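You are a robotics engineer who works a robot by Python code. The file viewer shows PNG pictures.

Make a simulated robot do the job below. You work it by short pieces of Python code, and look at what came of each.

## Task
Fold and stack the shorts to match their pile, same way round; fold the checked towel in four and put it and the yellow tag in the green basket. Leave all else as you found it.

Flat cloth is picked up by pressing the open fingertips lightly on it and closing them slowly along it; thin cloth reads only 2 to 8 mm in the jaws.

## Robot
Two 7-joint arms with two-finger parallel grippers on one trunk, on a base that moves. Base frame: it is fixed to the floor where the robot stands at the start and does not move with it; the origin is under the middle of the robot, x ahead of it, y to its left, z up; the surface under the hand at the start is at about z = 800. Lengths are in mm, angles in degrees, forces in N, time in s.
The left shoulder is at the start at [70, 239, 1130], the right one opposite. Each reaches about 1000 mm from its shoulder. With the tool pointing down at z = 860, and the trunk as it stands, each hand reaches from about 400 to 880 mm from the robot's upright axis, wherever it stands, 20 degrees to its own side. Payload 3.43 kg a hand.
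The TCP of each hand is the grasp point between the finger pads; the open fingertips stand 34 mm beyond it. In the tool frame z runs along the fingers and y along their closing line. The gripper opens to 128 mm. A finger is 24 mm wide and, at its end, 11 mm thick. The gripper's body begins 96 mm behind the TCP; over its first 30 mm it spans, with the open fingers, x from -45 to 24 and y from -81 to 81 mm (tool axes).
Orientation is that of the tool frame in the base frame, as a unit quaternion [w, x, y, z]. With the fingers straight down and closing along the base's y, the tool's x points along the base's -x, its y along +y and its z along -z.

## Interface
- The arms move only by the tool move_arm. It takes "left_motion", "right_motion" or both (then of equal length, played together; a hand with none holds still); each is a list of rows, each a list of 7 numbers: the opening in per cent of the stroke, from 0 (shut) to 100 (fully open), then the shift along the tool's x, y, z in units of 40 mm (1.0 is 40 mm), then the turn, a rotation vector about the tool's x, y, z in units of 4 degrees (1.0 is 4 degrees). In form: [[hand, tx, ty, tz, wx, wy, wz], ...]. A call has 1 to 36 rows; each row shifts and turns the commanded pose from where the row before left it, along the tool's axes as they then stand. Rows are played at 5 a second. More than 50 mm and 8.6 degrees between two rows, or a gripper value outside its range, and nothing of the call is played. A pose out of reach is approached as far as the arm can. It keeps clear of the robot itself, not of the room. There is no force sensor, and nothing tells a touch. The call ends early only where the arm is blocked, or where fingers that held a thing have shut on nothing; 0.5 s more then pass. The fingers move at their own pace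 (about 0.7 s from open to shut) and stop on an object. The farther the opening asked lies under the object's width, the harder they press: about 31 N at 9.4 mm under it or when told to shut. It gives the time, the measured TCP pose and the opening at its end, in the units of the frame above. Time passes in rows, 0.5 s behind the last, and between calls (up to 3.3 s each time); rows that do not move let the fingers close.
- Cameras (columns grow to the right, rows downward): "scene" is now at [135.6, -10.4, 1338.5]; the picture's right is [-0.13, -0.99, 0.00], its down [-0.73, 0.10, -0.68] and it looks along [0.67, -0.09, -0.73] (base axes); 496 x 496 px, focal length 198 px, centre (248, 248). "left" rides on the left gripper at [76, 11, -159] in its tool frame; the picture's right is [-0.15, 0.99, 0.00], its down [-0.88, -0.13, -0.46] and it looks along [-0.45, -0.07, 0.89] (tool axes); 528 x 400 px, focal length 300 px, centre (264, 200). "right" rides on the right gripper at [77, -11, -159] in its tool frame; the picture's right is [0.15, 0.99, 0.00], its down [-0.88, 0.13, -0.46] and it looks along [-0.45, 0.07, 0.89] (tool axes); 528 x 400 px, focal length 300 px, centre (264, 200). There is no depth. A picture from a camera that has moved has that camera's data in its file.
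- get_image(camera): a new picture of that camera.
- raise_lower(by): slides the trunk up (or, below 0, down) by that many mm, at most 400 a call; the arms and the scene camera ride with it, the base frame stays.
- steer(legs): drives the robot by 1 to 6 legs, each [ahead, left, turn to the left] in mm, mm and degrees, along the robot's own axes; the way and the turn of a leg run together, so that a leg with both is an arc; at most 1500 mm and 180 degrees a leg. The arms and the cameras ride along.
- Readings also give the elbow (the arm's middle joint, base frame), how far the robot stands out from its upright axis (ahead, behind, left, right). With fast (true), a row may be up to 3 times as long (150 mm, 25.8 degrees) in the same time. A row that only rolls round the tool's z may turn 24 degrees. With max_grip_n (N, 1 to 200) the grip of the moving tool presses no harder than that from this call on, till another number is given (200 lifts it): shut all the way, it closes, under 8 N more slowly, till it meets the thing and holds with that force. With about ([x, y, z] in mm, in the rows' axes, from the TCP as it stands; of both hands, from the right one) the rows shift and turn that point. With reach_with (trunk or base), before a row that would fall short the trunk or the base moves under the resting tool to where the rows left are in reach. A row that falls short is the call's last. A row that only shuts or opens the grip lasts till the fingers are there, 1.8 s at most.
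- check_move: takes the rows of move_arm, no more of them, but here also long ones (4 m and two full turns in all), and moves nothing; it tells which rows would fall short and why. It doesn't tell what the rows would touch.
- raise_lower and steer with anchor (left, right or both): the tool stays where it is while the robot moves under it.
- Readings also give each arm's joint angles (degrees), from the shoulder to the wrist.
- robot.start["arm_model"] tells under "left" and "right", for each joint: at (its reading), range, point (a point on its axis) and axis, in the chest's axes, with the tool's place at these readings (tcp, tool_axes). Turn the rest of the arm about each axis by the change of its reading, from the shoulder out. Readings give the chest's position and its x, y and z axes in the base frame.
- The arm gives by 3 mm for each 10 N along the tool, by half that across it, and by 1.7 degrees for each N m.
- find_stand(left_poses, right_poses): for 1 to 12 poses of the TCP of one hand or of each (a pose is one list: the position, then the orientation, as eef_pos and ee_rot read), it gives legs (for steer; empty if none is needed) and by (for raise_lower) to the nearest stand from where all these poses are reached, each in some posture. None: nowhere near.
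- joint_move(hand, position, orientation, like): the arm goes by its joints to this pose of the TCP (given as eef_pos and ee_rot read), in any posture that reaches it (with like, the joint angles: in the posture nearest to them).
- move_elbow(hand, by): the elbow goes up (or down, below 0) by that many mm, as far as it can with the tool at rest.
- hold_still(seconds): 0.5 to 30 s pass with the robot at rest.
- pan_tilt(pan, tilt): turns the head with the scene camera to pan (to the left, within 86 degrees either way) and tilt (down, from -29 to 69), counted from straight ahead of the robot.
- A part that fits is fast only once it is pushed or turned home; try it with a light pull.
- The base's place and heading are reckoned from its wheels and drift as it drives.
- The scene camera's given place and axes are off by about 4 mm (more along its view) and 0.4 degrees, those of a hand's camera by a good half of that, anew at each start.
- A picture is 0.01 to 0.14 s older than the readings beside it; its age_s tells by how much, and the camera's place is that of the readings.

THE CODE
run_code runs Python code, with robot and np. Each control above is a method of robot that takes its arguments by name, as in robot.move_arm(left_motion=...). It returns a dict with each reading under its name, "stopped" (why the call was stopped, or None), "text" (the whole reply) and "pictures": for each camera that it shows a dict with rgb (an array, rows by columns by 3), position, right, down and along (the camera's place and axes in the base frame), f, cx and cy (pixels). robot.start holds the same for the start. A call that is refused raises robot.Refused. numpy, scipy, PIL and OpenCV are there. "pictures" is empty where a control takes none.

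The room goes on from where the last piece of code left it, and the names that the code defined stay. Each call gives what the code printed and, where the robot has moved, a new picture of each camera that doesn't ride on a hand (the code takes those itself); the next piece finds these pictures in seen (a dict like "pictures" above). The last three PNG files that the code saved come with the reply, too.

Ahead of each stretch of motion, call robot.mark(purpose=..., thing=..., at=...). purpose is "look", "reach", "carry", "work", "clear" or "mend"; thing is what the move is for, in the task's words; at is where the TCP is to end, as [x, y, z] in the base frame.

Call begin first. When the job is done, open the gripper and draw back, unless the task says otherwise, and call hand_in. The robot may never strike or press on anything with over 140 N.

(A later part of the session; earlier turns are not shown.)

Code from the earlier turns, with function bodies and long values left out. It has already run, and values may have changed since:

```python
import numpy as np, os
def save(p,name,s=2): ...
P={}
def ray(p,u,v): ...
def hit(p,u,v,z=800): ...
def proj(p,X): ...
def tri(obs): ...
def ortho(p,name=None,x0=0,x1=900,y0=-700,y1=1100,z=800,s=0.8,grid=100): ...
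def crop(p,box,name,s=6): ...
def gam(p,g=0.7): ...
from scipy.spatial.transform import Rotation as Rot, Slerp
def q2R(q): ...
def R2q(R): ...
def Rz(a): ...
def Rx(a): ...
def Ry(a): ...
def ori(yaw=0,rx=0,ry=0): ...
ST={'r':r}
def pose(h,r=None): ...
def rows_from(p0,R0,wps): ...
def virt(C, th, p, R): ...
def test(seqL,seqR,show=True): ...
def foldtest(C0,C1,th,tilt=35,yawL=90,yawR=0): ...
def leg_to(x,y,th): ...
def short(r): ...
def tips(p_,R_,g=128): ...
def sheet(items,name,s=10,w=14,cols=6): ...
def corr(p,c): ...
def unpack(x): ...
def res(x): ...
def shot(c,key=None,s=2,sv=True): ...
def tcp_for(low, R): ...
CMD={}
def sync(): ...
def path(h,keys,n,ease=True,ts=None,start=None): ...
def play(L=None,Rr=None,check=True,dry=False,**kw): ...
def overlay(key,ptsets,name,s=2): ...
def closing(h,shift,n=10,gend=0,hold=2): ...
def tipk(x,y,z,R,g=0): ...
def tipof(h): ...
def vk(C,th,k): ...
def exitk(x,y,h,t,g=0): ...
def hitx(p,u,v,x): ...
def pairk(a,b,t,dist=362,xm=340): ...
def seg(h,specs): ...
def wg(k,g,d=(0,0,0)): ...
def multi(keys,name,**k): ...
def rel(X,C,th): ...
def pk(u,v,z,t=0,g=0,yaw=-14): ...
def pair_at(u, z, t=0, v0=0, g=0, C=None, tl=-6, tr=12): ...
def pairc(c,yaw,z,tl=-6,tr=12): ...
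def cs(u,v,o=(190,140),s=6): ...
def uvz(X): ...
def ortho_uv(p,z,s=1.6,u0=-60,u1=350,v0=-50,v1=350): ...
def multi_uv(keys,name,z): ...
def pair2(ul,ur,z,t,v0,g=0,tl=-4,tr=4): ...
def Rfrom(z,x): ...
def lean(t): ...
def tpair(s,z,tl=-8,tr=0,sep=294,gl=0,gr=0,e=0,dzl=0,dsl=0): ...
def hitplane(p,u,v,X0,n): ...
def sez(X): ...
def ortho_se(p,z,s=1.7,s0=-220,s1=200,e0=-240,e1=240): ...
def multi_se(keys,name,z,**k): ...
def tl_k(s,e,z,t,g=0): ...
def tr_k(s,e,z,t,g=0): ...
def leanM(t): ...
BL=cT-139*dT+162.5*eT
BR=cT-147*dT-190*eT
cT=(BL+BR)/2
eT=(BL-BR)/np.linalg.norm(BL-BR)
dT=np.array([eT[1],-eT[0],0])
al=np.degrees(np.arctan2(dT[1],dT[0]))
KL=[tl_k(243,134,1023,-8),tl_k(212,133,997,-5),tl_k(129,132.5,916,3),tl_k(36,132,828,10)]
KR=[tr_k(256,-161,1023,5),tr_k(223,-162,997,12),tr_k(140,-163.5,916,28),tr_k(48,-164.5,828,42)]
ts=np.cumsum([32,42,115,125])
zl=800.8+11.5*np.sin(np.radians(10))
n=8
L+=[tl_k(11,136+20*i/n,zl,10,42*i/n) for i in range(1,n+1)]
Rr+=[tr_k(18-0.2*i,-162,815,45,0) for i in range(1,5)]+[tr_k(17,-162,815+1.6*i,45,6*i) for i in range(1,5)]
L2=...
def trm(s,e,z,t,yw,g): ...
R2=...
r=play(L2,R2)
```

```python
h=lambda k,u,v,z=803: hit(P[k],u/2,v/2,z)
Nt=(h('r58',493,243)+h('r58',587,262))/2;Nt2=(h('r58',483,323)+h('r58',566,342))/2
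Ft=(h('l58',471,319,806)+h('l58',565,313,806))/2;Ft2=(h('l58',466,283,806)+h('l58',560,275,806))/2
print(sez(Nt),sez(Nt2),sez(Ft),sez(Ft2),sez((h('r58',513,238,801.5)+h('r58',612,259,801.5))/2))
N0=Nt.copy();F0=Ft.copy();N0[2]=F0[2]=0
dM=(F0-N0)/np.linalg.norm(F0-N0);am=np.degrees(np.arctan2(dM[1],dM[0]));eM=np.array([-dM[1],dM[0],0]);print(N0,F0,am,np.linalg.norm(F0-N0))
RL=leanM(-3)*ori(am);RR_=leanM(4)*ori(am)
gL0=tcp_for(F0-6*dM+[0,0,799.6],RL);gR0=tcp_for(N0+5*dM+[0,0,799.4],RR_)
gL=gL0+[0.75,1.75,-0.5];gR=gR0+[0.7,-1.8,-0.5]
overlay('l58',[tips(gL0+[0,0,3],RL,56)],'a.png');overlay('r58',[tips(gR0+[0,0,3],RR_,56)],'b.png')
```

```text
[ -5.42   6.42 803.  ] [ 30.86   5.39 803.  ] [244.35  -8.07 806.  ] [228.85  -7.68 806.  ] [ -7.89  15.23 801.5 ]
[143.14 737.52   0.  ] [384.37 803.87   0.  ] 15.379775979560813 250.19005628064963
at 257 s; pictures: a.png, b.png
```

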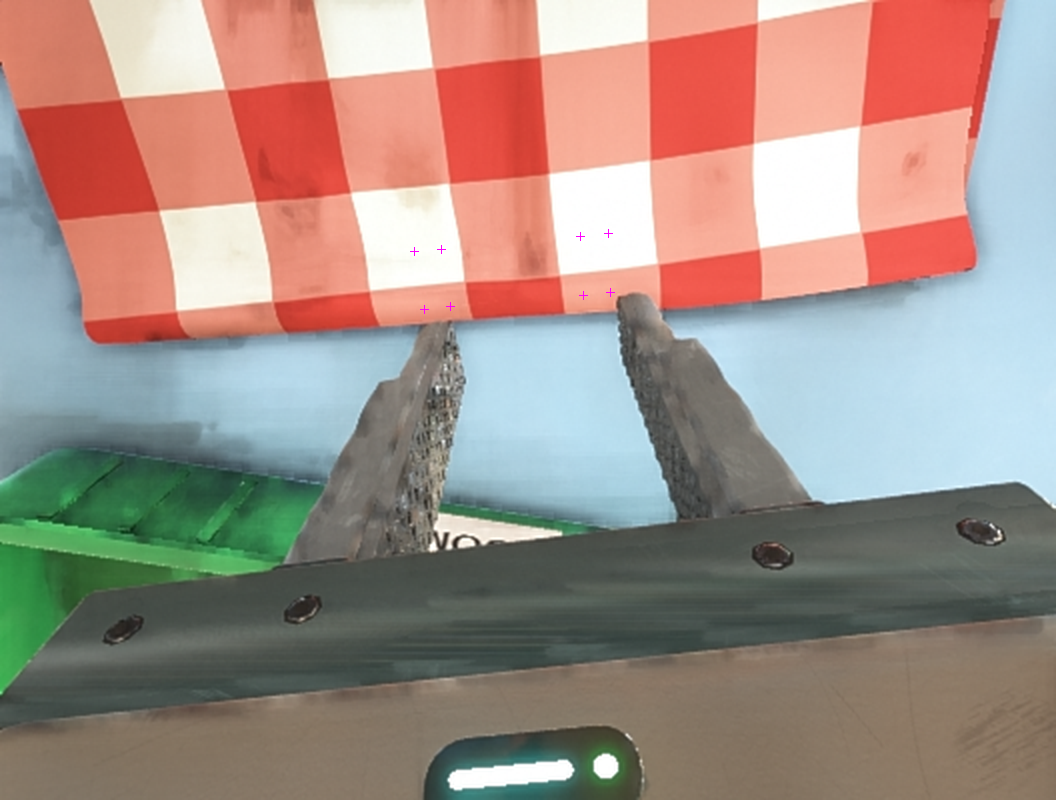

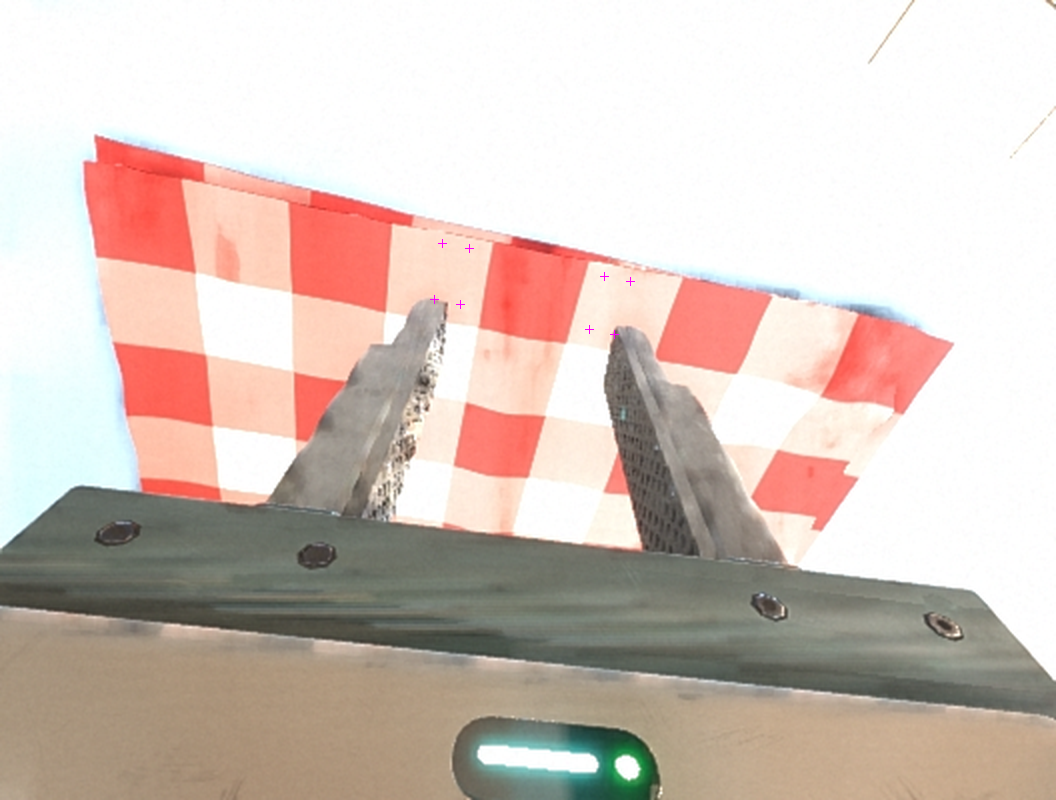

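```python
robot.mark(purpose="reach",thing="checked towel",at=gR.tolist())
L=path('left',[(gL,RL,56)],5);Rr=path('right',[(gR,RR_,56)],5)
n=10
L+=[(gL+np.array([0,0,0.1])*i,RL,56-56*i/n) for i in range(1,n+1)];L+=[L[-1]]
Rr+=[(gR+np.array([0,0,0.1])*i,RR_,56-56*i/n) for i in range(1,n+1)];Rr+=[Rr[-1]]
r=play(L,Rr)
shot('left','l59');shot('right','r59');crop(P['r59'],(190,100,350,220),'c1.png',6)
```

```text
left_motion 16 max step mm 14.0 deg 0.9
right_motion 16 max step mm 13.2 deg 1.0
stopped: None t 272.0
left [369.4 799.5 836.6] err [-0.58 -1.95  1.94] rot err [-0.28 -0.03  0.03] gap 3.6 elbow [129.0, 986.0, 1215.0]
right [156.7 742.6 837.8] err [-0.73  3.14  3.18] rot err [ 0.42 -0.22 -0.19] gap 3.4 elbow [82.0, 408.0, 1133.0]
at 272 s; pictures: scene, l59.png, r59.png, c1.png
```

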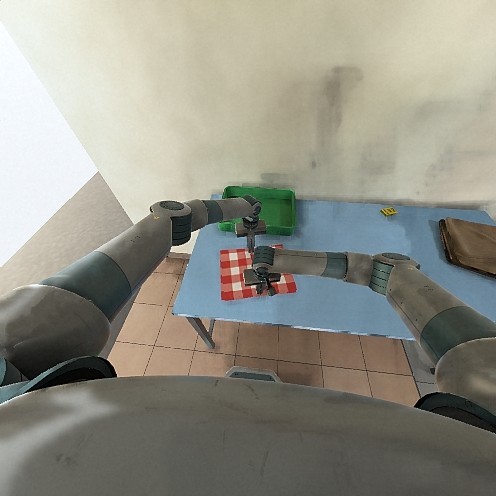

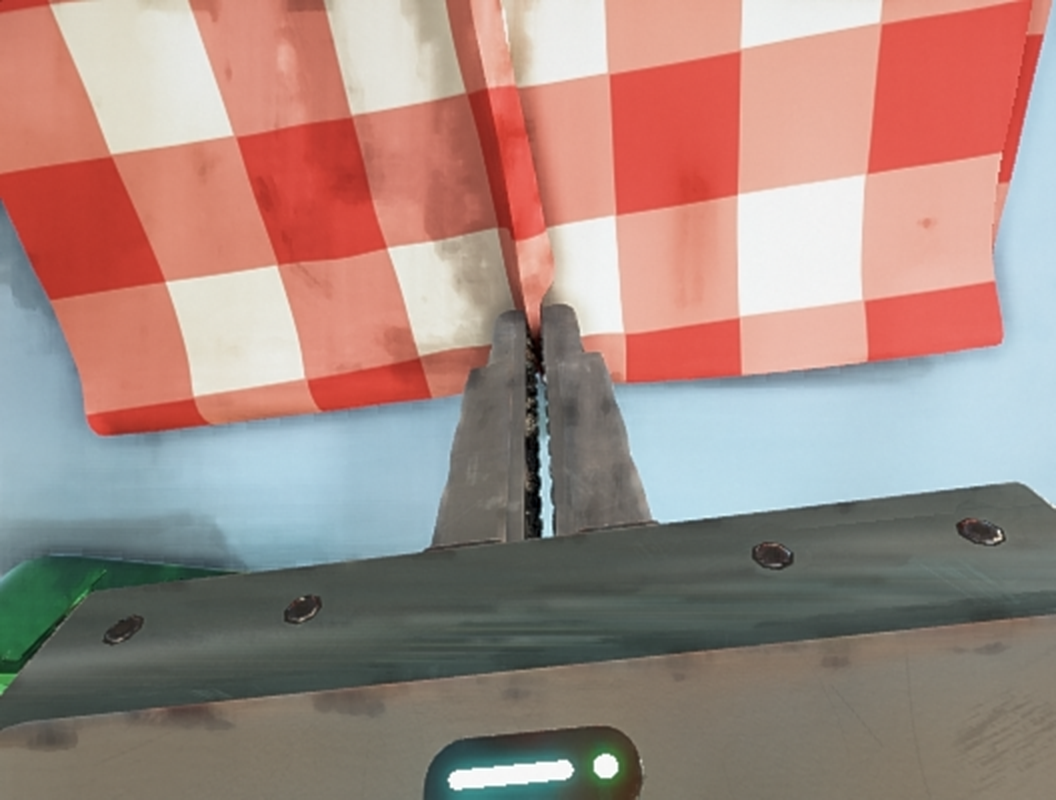

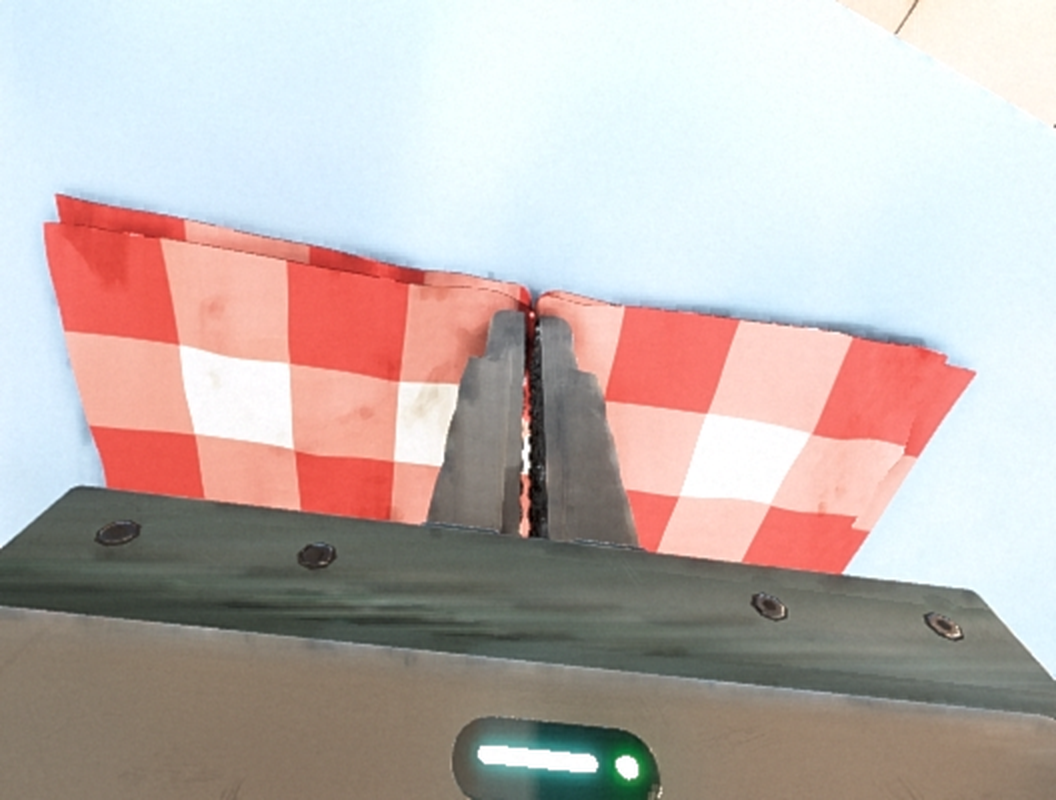

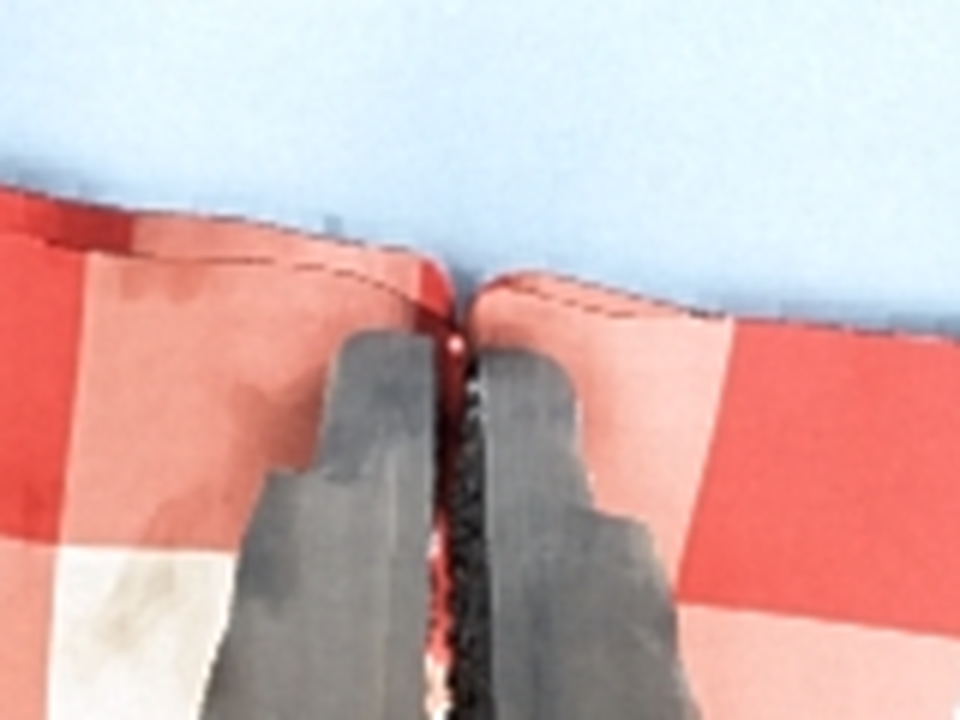

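```python
tl=tipof('left');tr=tipof('right');SEP=np.linalg.norm((tl-tr)[:2]);print(tl,tr,SEP)
tlc=CMD['left'][0]+CMD['left'][1].apply([0,0,34]);trc=CMD['right'][0]+CMD['right'][1].apply([0,0,34])
L=path('left',[tipk(tlc[0],tlc[1],860,RL)],5);Rr=path('right',[tipk(trc[0],trc[1],860,RR_)],5)
robot.mark(purpose="work",thing="checked towel",at=Rr[-1][0].tolist())
r=play(L,Rr)
shot('left','l60');shot('right','r60');shot('scene','s60',sv=False);crop(P['s60'],(200,220,310,320),'c0.png',8)
```

```text
[367.7  798.86 802.65] [159.12 743.47 803.9 ] 215.8134584667022
left_motion 5 max step mm 15.6 deg 0.0
right_motion 5 max step mm 15.6 deg 0.0
stopped: None t 273.5
left [369.9 800.5 894.6] err [-0.08 -0.95  0.65] rot err [-0.19  0.1   0.03] gap 3.6 elbow [141.0, 1015.0, 1255.0]
right [157.  741.1 894.5] err [-0.43  1.64  0.58] rot err [ 0.18 -0.14 -0.2 ] gap 3.4 elbow [98.0, 401.0, 1161.0]
at 274 s; pictures: scene, l60.png, r60.png, c0.png
```

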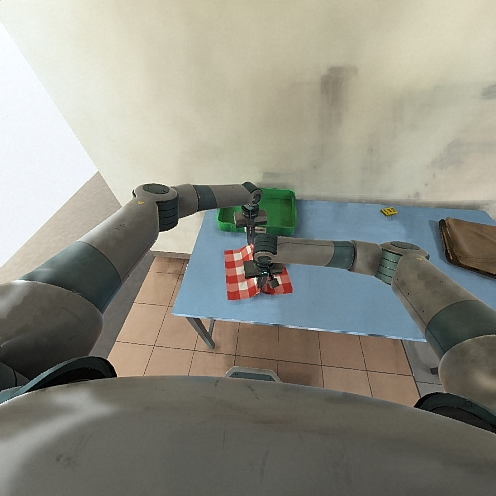

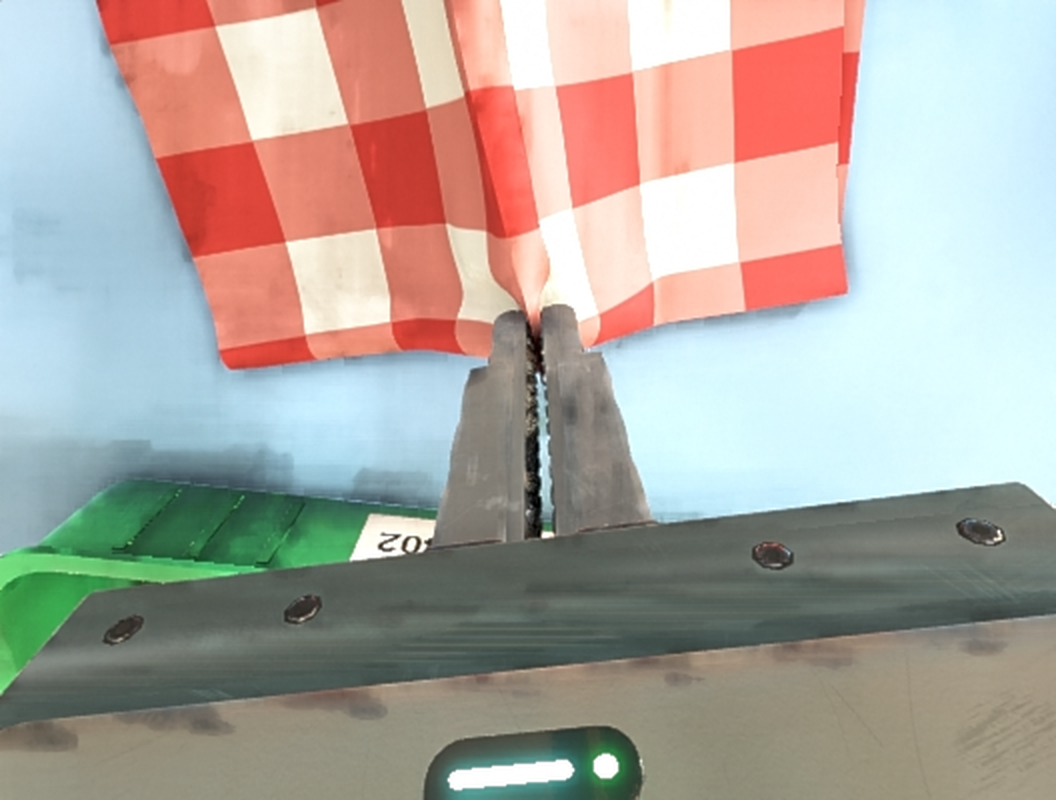

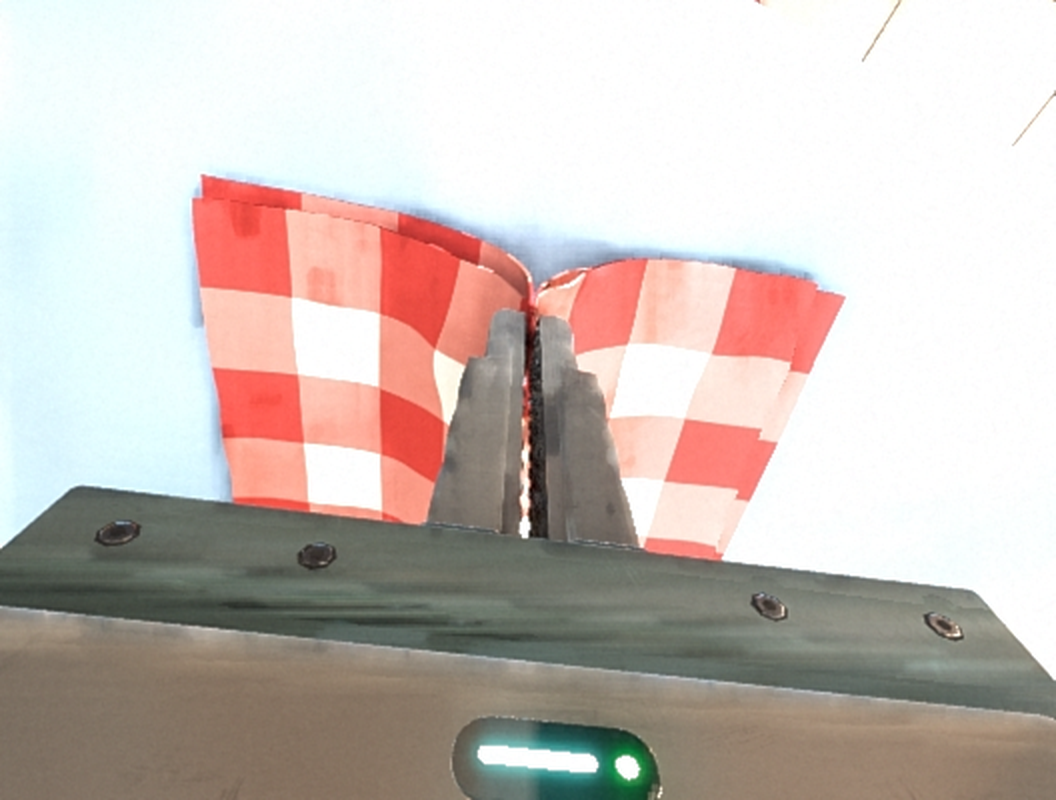

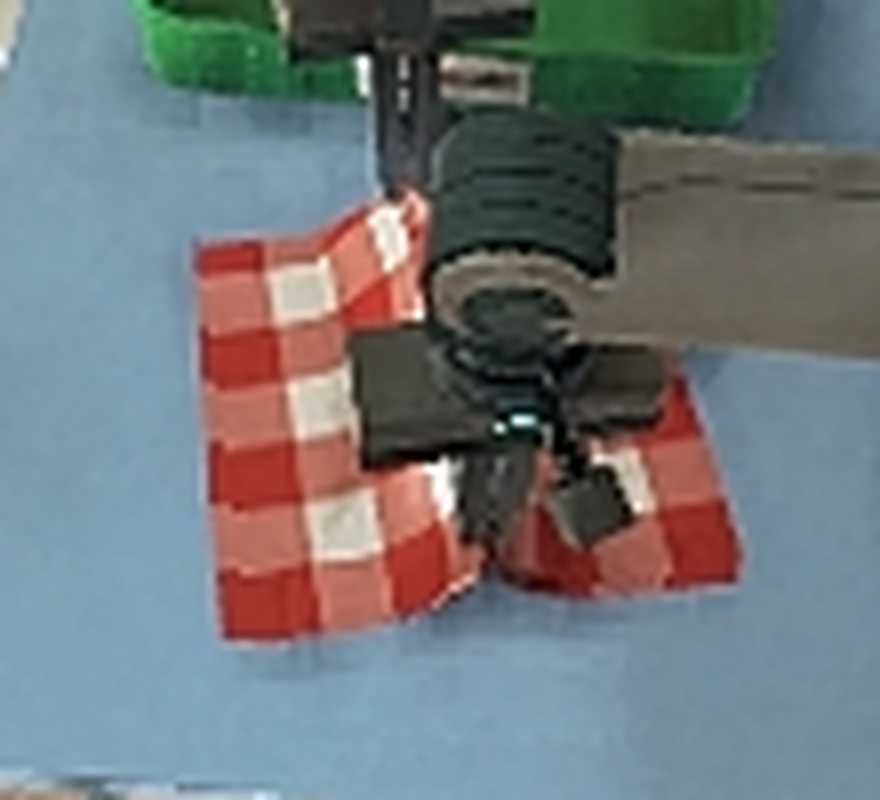

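```python
def pair(cx,cy,z,yaw,t=0,g=0,sep=217,spl=3):
    d=Rz(yaw).apply([1,0,0]);e=Rz(yaw).apply([0,1,0]);c=np.array([cx,cy,z],float)
    Rt=Rot.from_rotvec(np.radians(-t)*d)   # t>0: fingers point to -e (+x at yaw 90)
    sl=Rot.from_rotvec(np.radians(spl)*e)
    return tipk(*(c+d*sep/2),Rt*sl*ori(yaw),g),tipk(*(c-d*sep/2),Rt*sl.inv()*ori(yaw),g)
a,b=pair(263,771,860,am);print(a[1].apply([0,0,1]),RL.apply([0,0,1]),b[1].apply([0,0,1]),RR_.apply([0,0,1]),pair(0,0,0,90,25)[0][1].apply([0,0,1]))
tlc=CMD['left'][0]+CMD['left'][1].apply([0,0,34]);trc=CMD['right'][0]+CMD['right'][1].apply([0,0,34]);print(tlc,trc,np.linalg.norm(tlc-trc),(tlc+trc)/2)
c0=(tlc+trc)/2
K=[pair(c0[0],c0[1],930,am),pair(c0[0]+8,c0[1]+10,1000,am+6),pair(300,820,1045,45,3),pair(335,860,1058,70,8),pair(355,885,1060,91.2,12)]
ts=np.cumsum([80,80,115,100,95])
L=path('left',[k[0] for k in K],22,ts=ts);Rr=path('right',[k[1] for k in K],22,ts=ts)
print([round(np.linalg.norm((a[0]+a[1].apply([0,0,34]))-(b[0]+b[1].apply([0,0,34]))),1) for a,b in zip(L,Rr)])
play(L,Rr,dry=True)
for C in [(-30,580),(-30,610)]:
    K2=[pair(660,780,1050,90,15),pair(738,790,1000,90,22),pair(742,790,952,90,25),pair(700,790,937,90,27),pair(640,790,880,90,32),pair(578,790,820,90,35)]
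    print(C,test([vk(C,0,k[0]) for k in K2],[vk(C,0,k[1]) for k in K2],False)['text'])
```

```text
[-0.05 -0.01 -1.  ] [-0.05 -0.01 -1.  ] [ 0.05  0.01 -1.  ] [ 0.07  0.02 -1.  ] [ 0.42 -0.05 -0.91]
[368.26 800.98 860.  ] [159.72 740.08 860.  ] 217.25031311245996 [263.99 770.53 860.  ]
[np.float64(217.1), np.float64(216.9), np.float64(216.8), np.float64(216.8), np.float64(217.0), np.float64(217.2), np.float64(217.4), np.float64(217.2), np.float64(216.1), np.float64(215.0), np.float64(215.0), np.float64(216.4), np.float64(217.4), np.float64(217.2), np.float64(217.1), np.float64(217.1), np.float64(216.8), np.float64(216.9), np.float64(217.1), np.float64(217.2), np.float64(217.2), np.float64(217.0)]
left_motion 22 max step mm 24.9 deg 6.9
right_motion 22 max step mm 24.3 deg 6.9
CHECK: every row is in reach
(-30, 580) every row is in reach
(-30, 610) every row is in reach
at 274 s; pictures: scene
```

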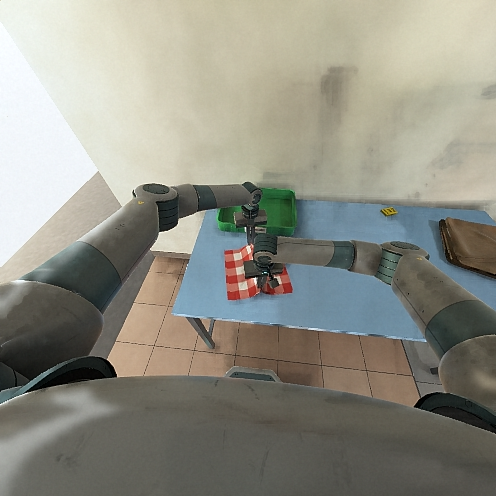

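```python
print('tag',hit(P['s54'],388.5,211.5,812));crop(P['s58'],(370,197,410,227),'c0.png',20)
for C in [(-30,560),(-30,600),(0,600)]:
  for dz in (0,100,180):
    R=Ry(-15)*ori(23)
    ks_=[tipk(600,400,1000+dz,ori(50,0,-15),90),tipk(700,54,900+dz,R,90),tipk(720,54,803+dz,R,90)]
    print(C,dz,test(None,[vk(C,0,k) for k in ks_],False)['text'][:150])
```

```text
tag [719.53  54.39 812.  ]
(-30, 560) 0 every row is in reach
(-30, 560) 100 every row is in reach
(-30, 560) 180 every row is in reach
(-30, 600) 0 every row is in reach
(-30, 600) 100 every row is in reach
(-30, 600) 180 every row is in reach
(0, 600) 0 every row is in reach
(0, 600) 100 every row is in reach
(0, 600) 180 every row is in reach
at 274 s; pictures: scene, c0.png
```

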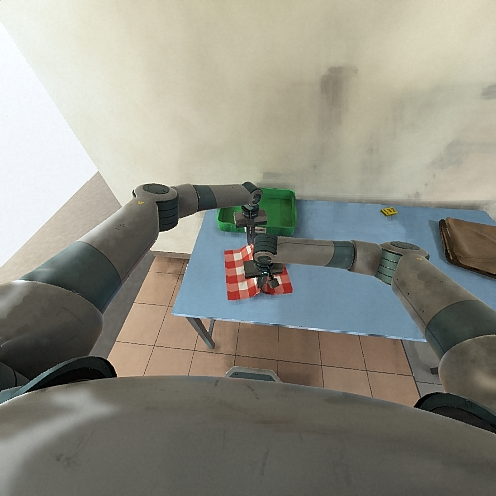

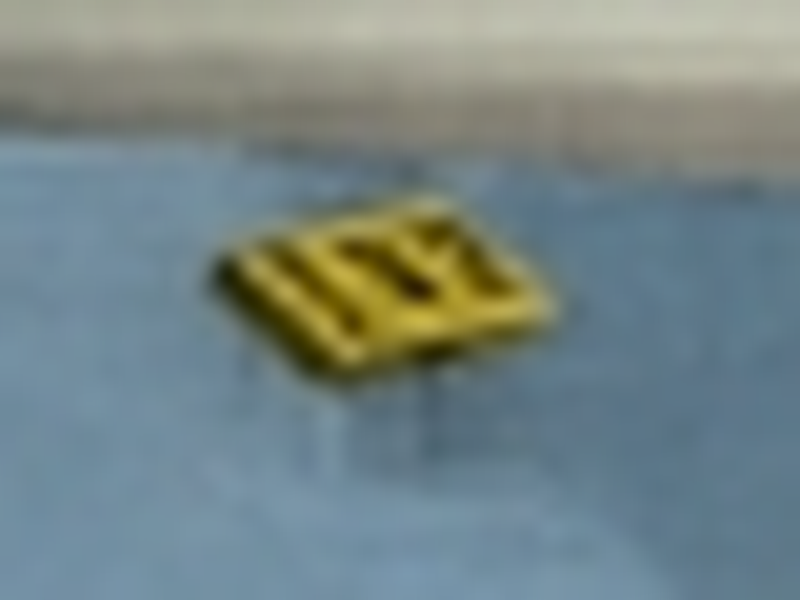

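```python
S_=215.5
K=[pair(c0[0],c0[1],930,am,sep=216.5),pair(c0[0]+8,c0[1]+10,1000,am+6,sep=216),pair(300,820,1045,45,3,sep=S_),pair(335,860,1058,70,8,sep=S_),pair(355,885,1060,91.2,12,sep=S_)]
L=path('left',[k[0] for k in K],24,ts=ts);Rr=path('right',[k[1] for k in K],24,ts=ts)
robot.mark(purpose="carry",thing="checked towel",at=Rr[-1][0].tolist())
r=play(L,Rr)
if r:
    print(np.linalg.norm(tipof('left')-tipof('right')))
    shot('scene','s61',sv=False);crop(P['s61'],(170,160,310,300),'c0.png',6);shot('left','l61');shot('right','r61')
```

```text
left_motion 24 max step mm 23.0 deg 6.4
right_motion 24 max step mm 22.2 deg 6.4
stopped: None t 279.6
left [ 344.4  993.4 1093.1] err [-1.25 -0.96 -0.11] rot err [-0.3   0.25 -0.11] gap 3.6 elbow [63.0, 1250.0, 1378.0]
right [ 349.8  775.3 1093.9] err [-0.44 -0.05  0.69] rot err [ 0.4  -0.12 -0.17] gap 3.4 elbow [162.0, 448.0, 1320.0]
214.22262626198813
at 280 s; pictures: scene, c0.png, l61.png, r61.png
```

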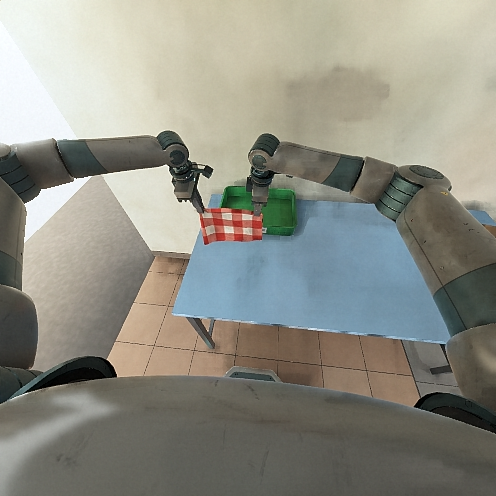

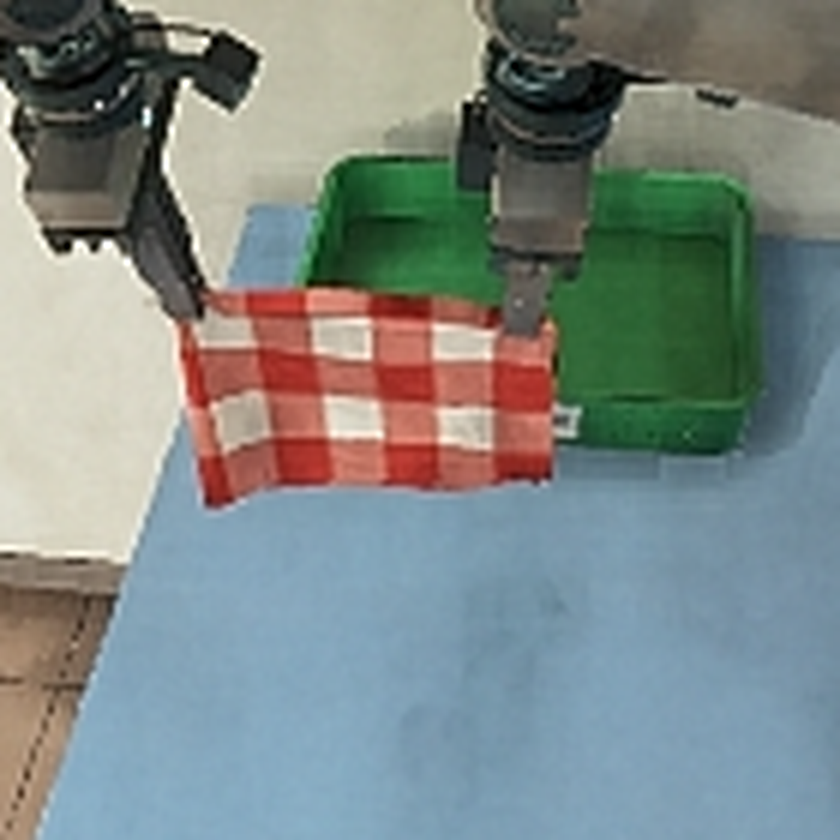

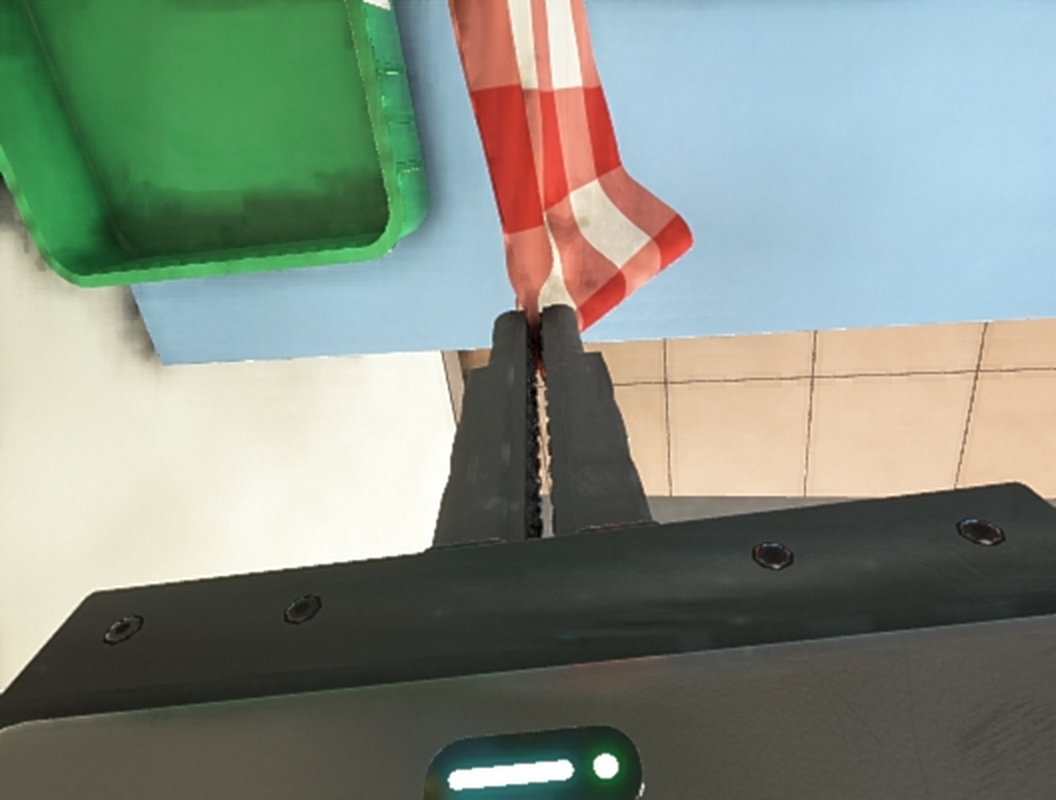

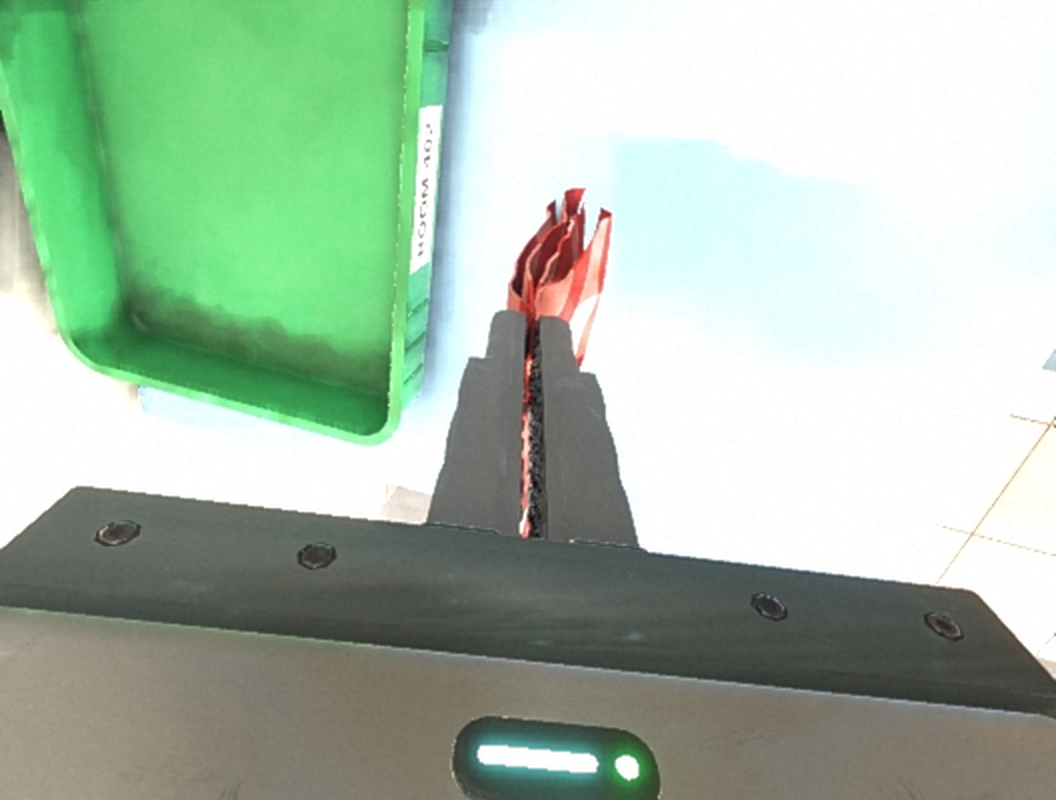

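```python
lg=leg_to(-30,600,0);print(lg)
x0,y0,h0=ST['r']['robot x, y, heading']
pr=Rz(-h0).apply(pose('right')[0]-[x0,y0,0])+[-30,600,0];print(pr,Rz(-h0).apply(tipof('left')-[x0,y0,0])+[-30,600,0])
robot.mark(purpose="carry",thing="checked towel",at=pr.tolist())
r=robot.steer(legs=[lg]);ST['r']=r;short(r);sync();print(r['text'][:400])
shot('scene','s62');shot('left','l62');shot('right','r62')
```

```text
[300.78256696187094, -137.45972174948804, -1.2]
[ 652.71  626.71 1093.9 ] [ 658.78  842.91 1059.87]
stopped None | time_s 282.9 | left_eef_pos [659.4, 831.0, 1092.2] | left_ee_rot [0.051, -0.698, 0.708, -0.092] | left_finger_gap 3.6 | right_eef_pos [658.1, 613.8, 1092.7] | right_ee_rot [0.094, -0.701, 0.705, -0.054] | right_finger_gap 3.4 | robot x, y, heading [-28.4, 593.7, -0.7] | chest position [-20.5, 596.3, 1375.5] | left_elbow [385.0, 1096.0, 1377.9] | right_elbow [460.0, 292.0, 1320.0] | 
time_s: 282.9
left_eef_pos: [659.4, 831.0, 1092.2]
left_ee_rot: [0.051, -0.698, 0.708, -0.092]
left_finger_gap: 3.6
left_joint angles: [91.3, 42.7, -99.6, 96.6, 81.8, -71.7, 145.6]
left_elbow: [385.0, 1096.0, 1377.9]
right_eef_pos: [658.1, 613.8, 1092.7]
right_ee_rot: [0.094, -0.701, 0.705, -0.054]
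right_finger_gap: 3.4
right_joint angles: [82.1, 12.0, -85.4, 84.0, 71.4, -84.9, -18.6]
right_elbow:
at 284 s; pictures: scene, s62.png, l62.png, r62.png
```

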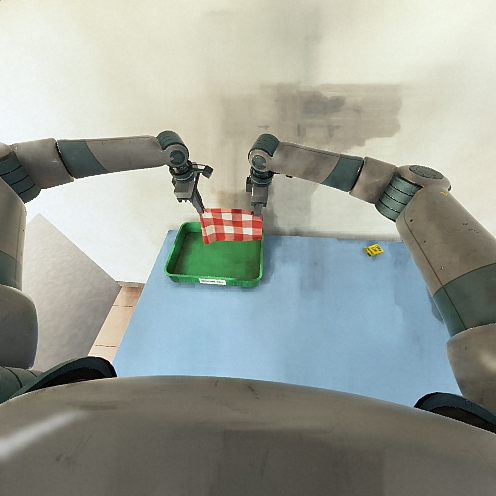

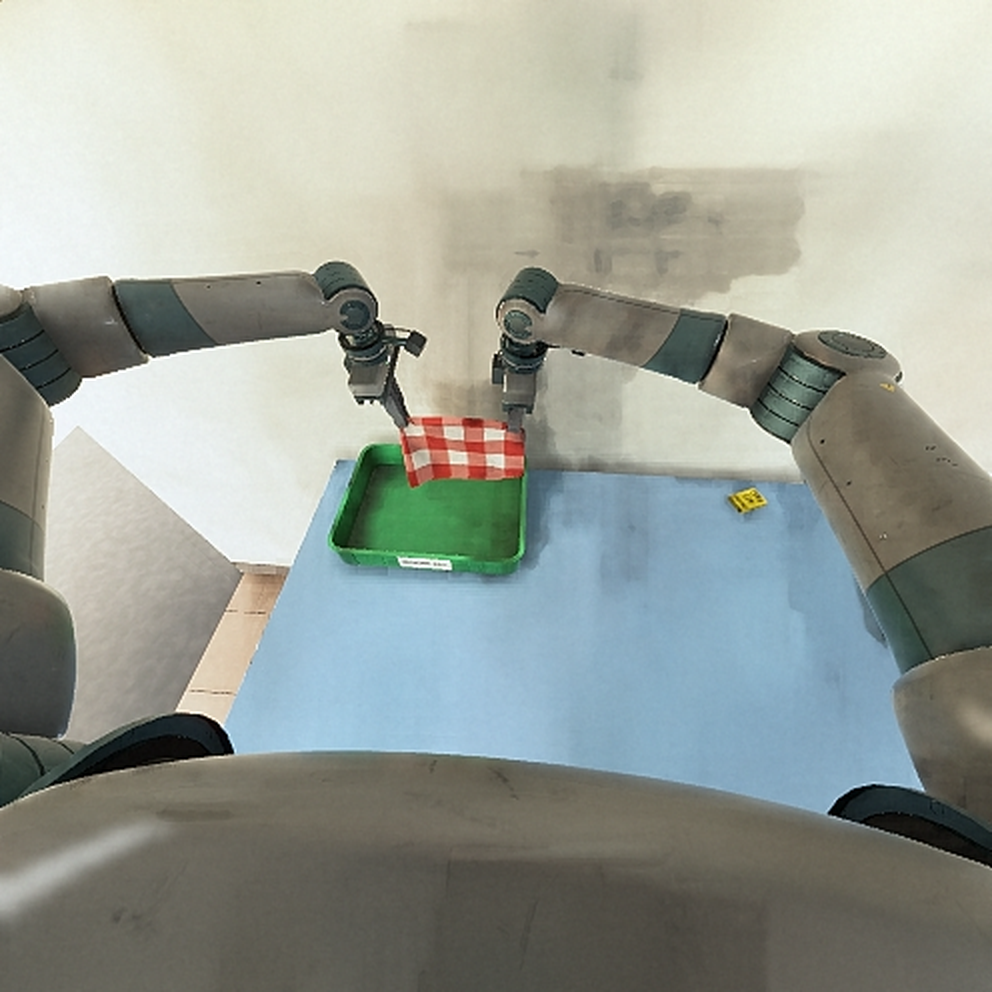

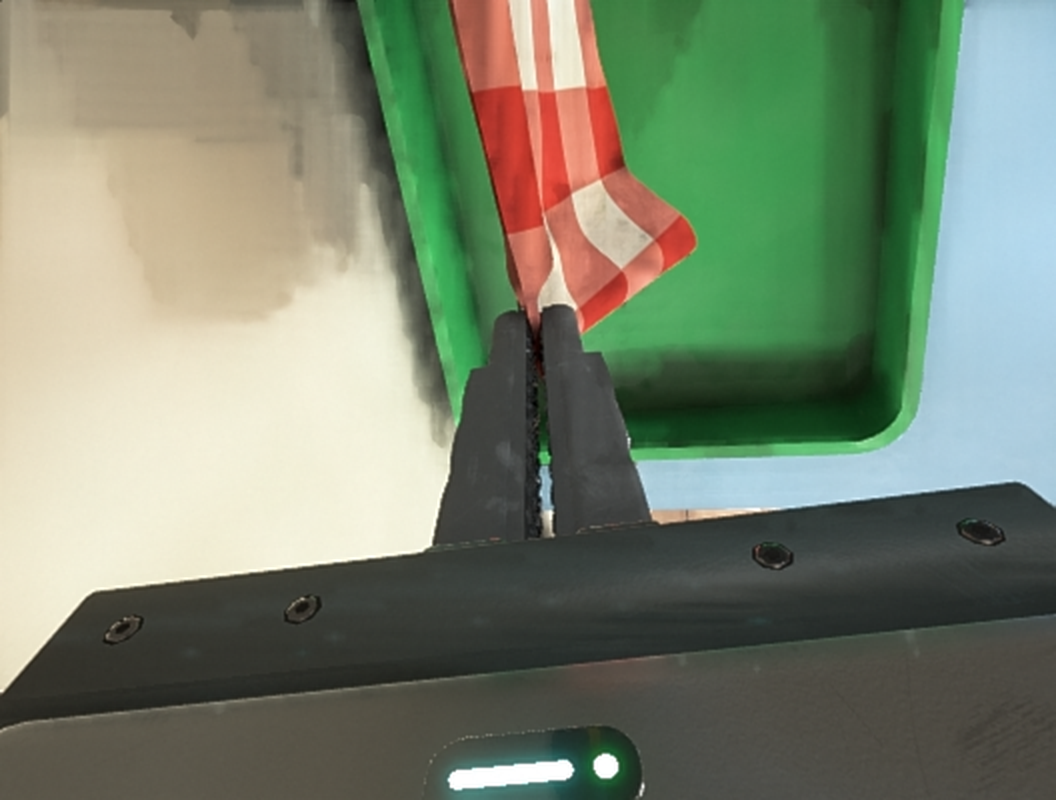

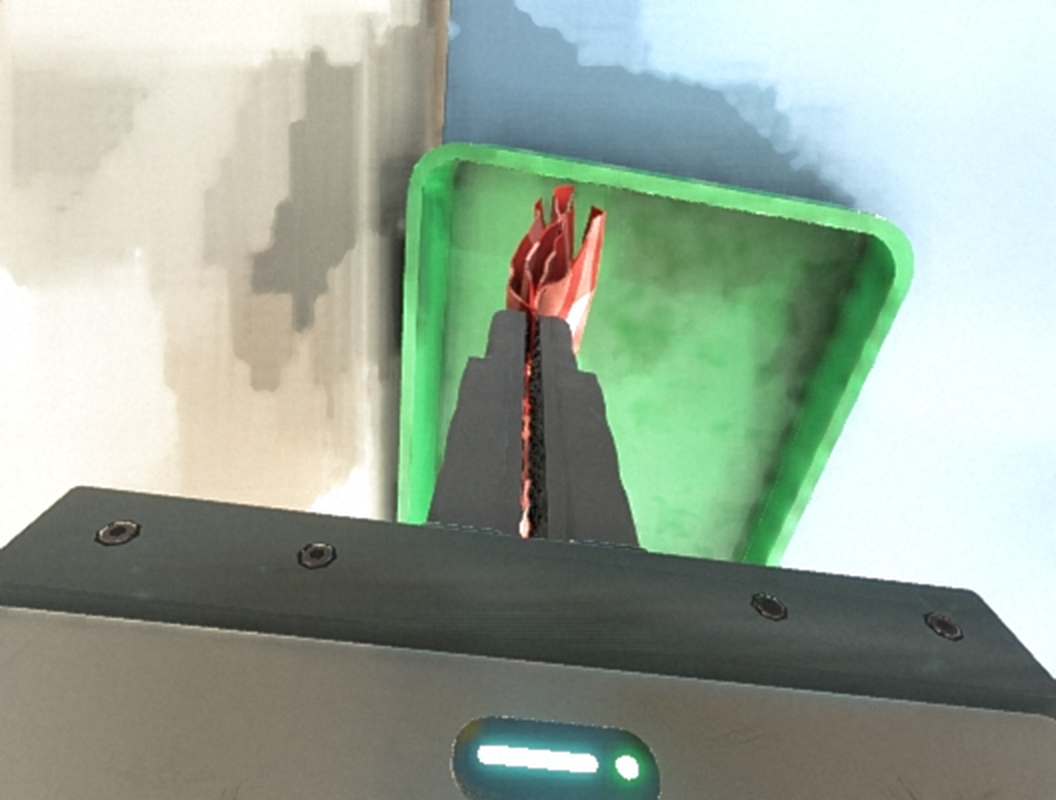

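```python
multi(['s62','l62','r62'],'o.png',x0=440,x1=840,y0=540,y1=1040,z=870,s=1.3,grid=50)
crop(P['s62'],(195,195,275,255),'c0.png',12)
print(tipof('left'),tipof('right'))
print('near wing, fold end',tri([(P['l62'],695/2,240/2),(P['s62'],412/2,487/2)]))
print('near wing, hem end',tri([(P['r62'],600/2,207/2),(P['s62'],523/2,475/2)]))
for uv in [(872,400),(885,20),(620,378)]: print('floor l',hit(P['l62'],uv[0]/2,uv[1]/2,804))
for uv in [(450,200),(438,480),(850,240),(745,555)]: print('floor r',hit(P['r62'],uv[0]/2,uv[1]/2,804))
```

```text
[ 666.23  828.99 1058.95] [ 665.18  615.69 1059.5 ]
near wing, fold end (array([608.02, 824.89, 929.51]), [array([-0.3, -1.2]), array([-0.3, -0. ])])
near wing, hem end (array([656.92, 592.48, 931.46]), [array([ 0.2, -0.3]), array([-0.1, -0. ])])
floor l [483.55 982.48 804.  ]
floor l [492.29 736.11 804.  ]
floor l [667.38 951.8  804.  ]
floor r [778.65 634.06 804.  ]
floor r [771.13 899.84 804.  ]
floor r [496.03 609.45 804.  ]
floor r [476.09 896.44 804.  ]
at 284 s; pictures: o.png, c0.png
```

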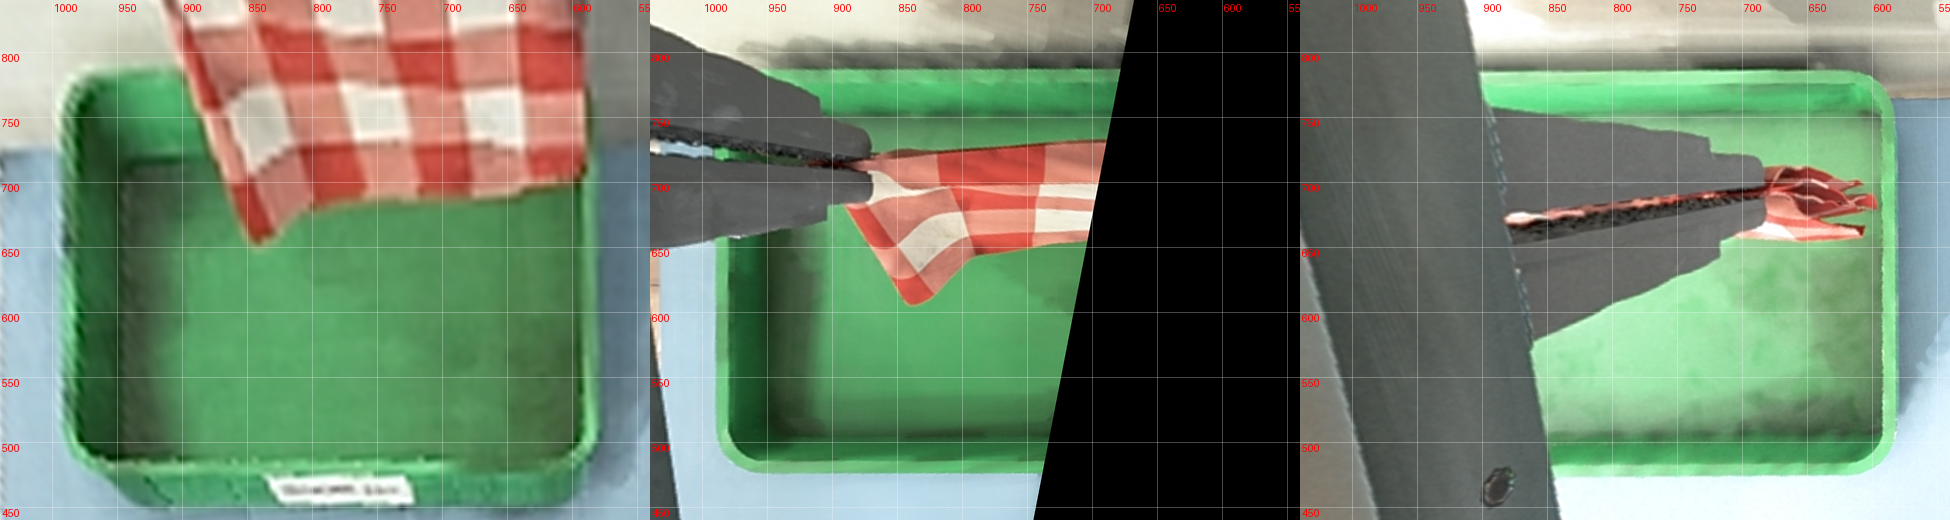

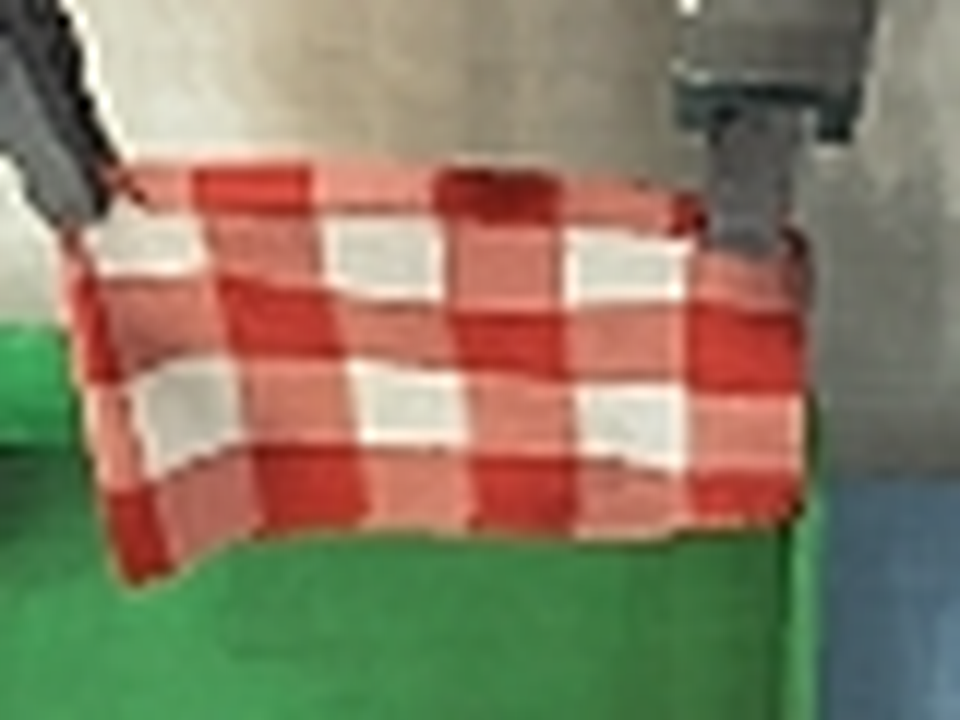

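```python
cc=(CMD['left'][0]+CMD['left'][1].apply([0,0,34])+CMD['right'][0]+CMD['right'][1].apply([0,0,34]))/2;print(cc)
YC=815
K=[pair(710,775,1040,89.7,18,sep=S_),pair(748,YC,966,90,25,sep=S_)]
L=path('left',[k[0] for k in K],11);Rr=path('right',[k[1] for k in K],11)
robot.mark(purpose="carry",thing="checked towel",at=Rr[-1][0].tolist())
r=play(L,Rr)
if r:
    print(tipof('left'),tipof('right'))
    shot('scene','s63',sv=False);crop(P['s63'],(155,190,285,300),'c0.png',7);shot('left','l63');shot('right','r63')
```

```text
[ 665.7   722.34 1059.23]
left_motion 11 max step mm 18.3 deg 1.7
right_motion 11 max step mm 18.3 deg 1.6
stopped: None t 286.5
left [733.4 924.4 997.2] err [-0.25 -0.13  0.43] rot err [ 0.27 -0.07 -0.02] gap 3.6 elbow [364.0, 1116.0, 1322.0]
right [733.4 705.9 997.6] err [-0.25  0.43  0.83] rot err [ 0.23 -0.08  0.05] gap 3.1 elbow [452.0, 407.0, 1269.0]
[747.79 922.76 966.44] [747.79 707.81 966.86]
at 287 s; pictures: scene, c0.png, l63.png, r63.png
```

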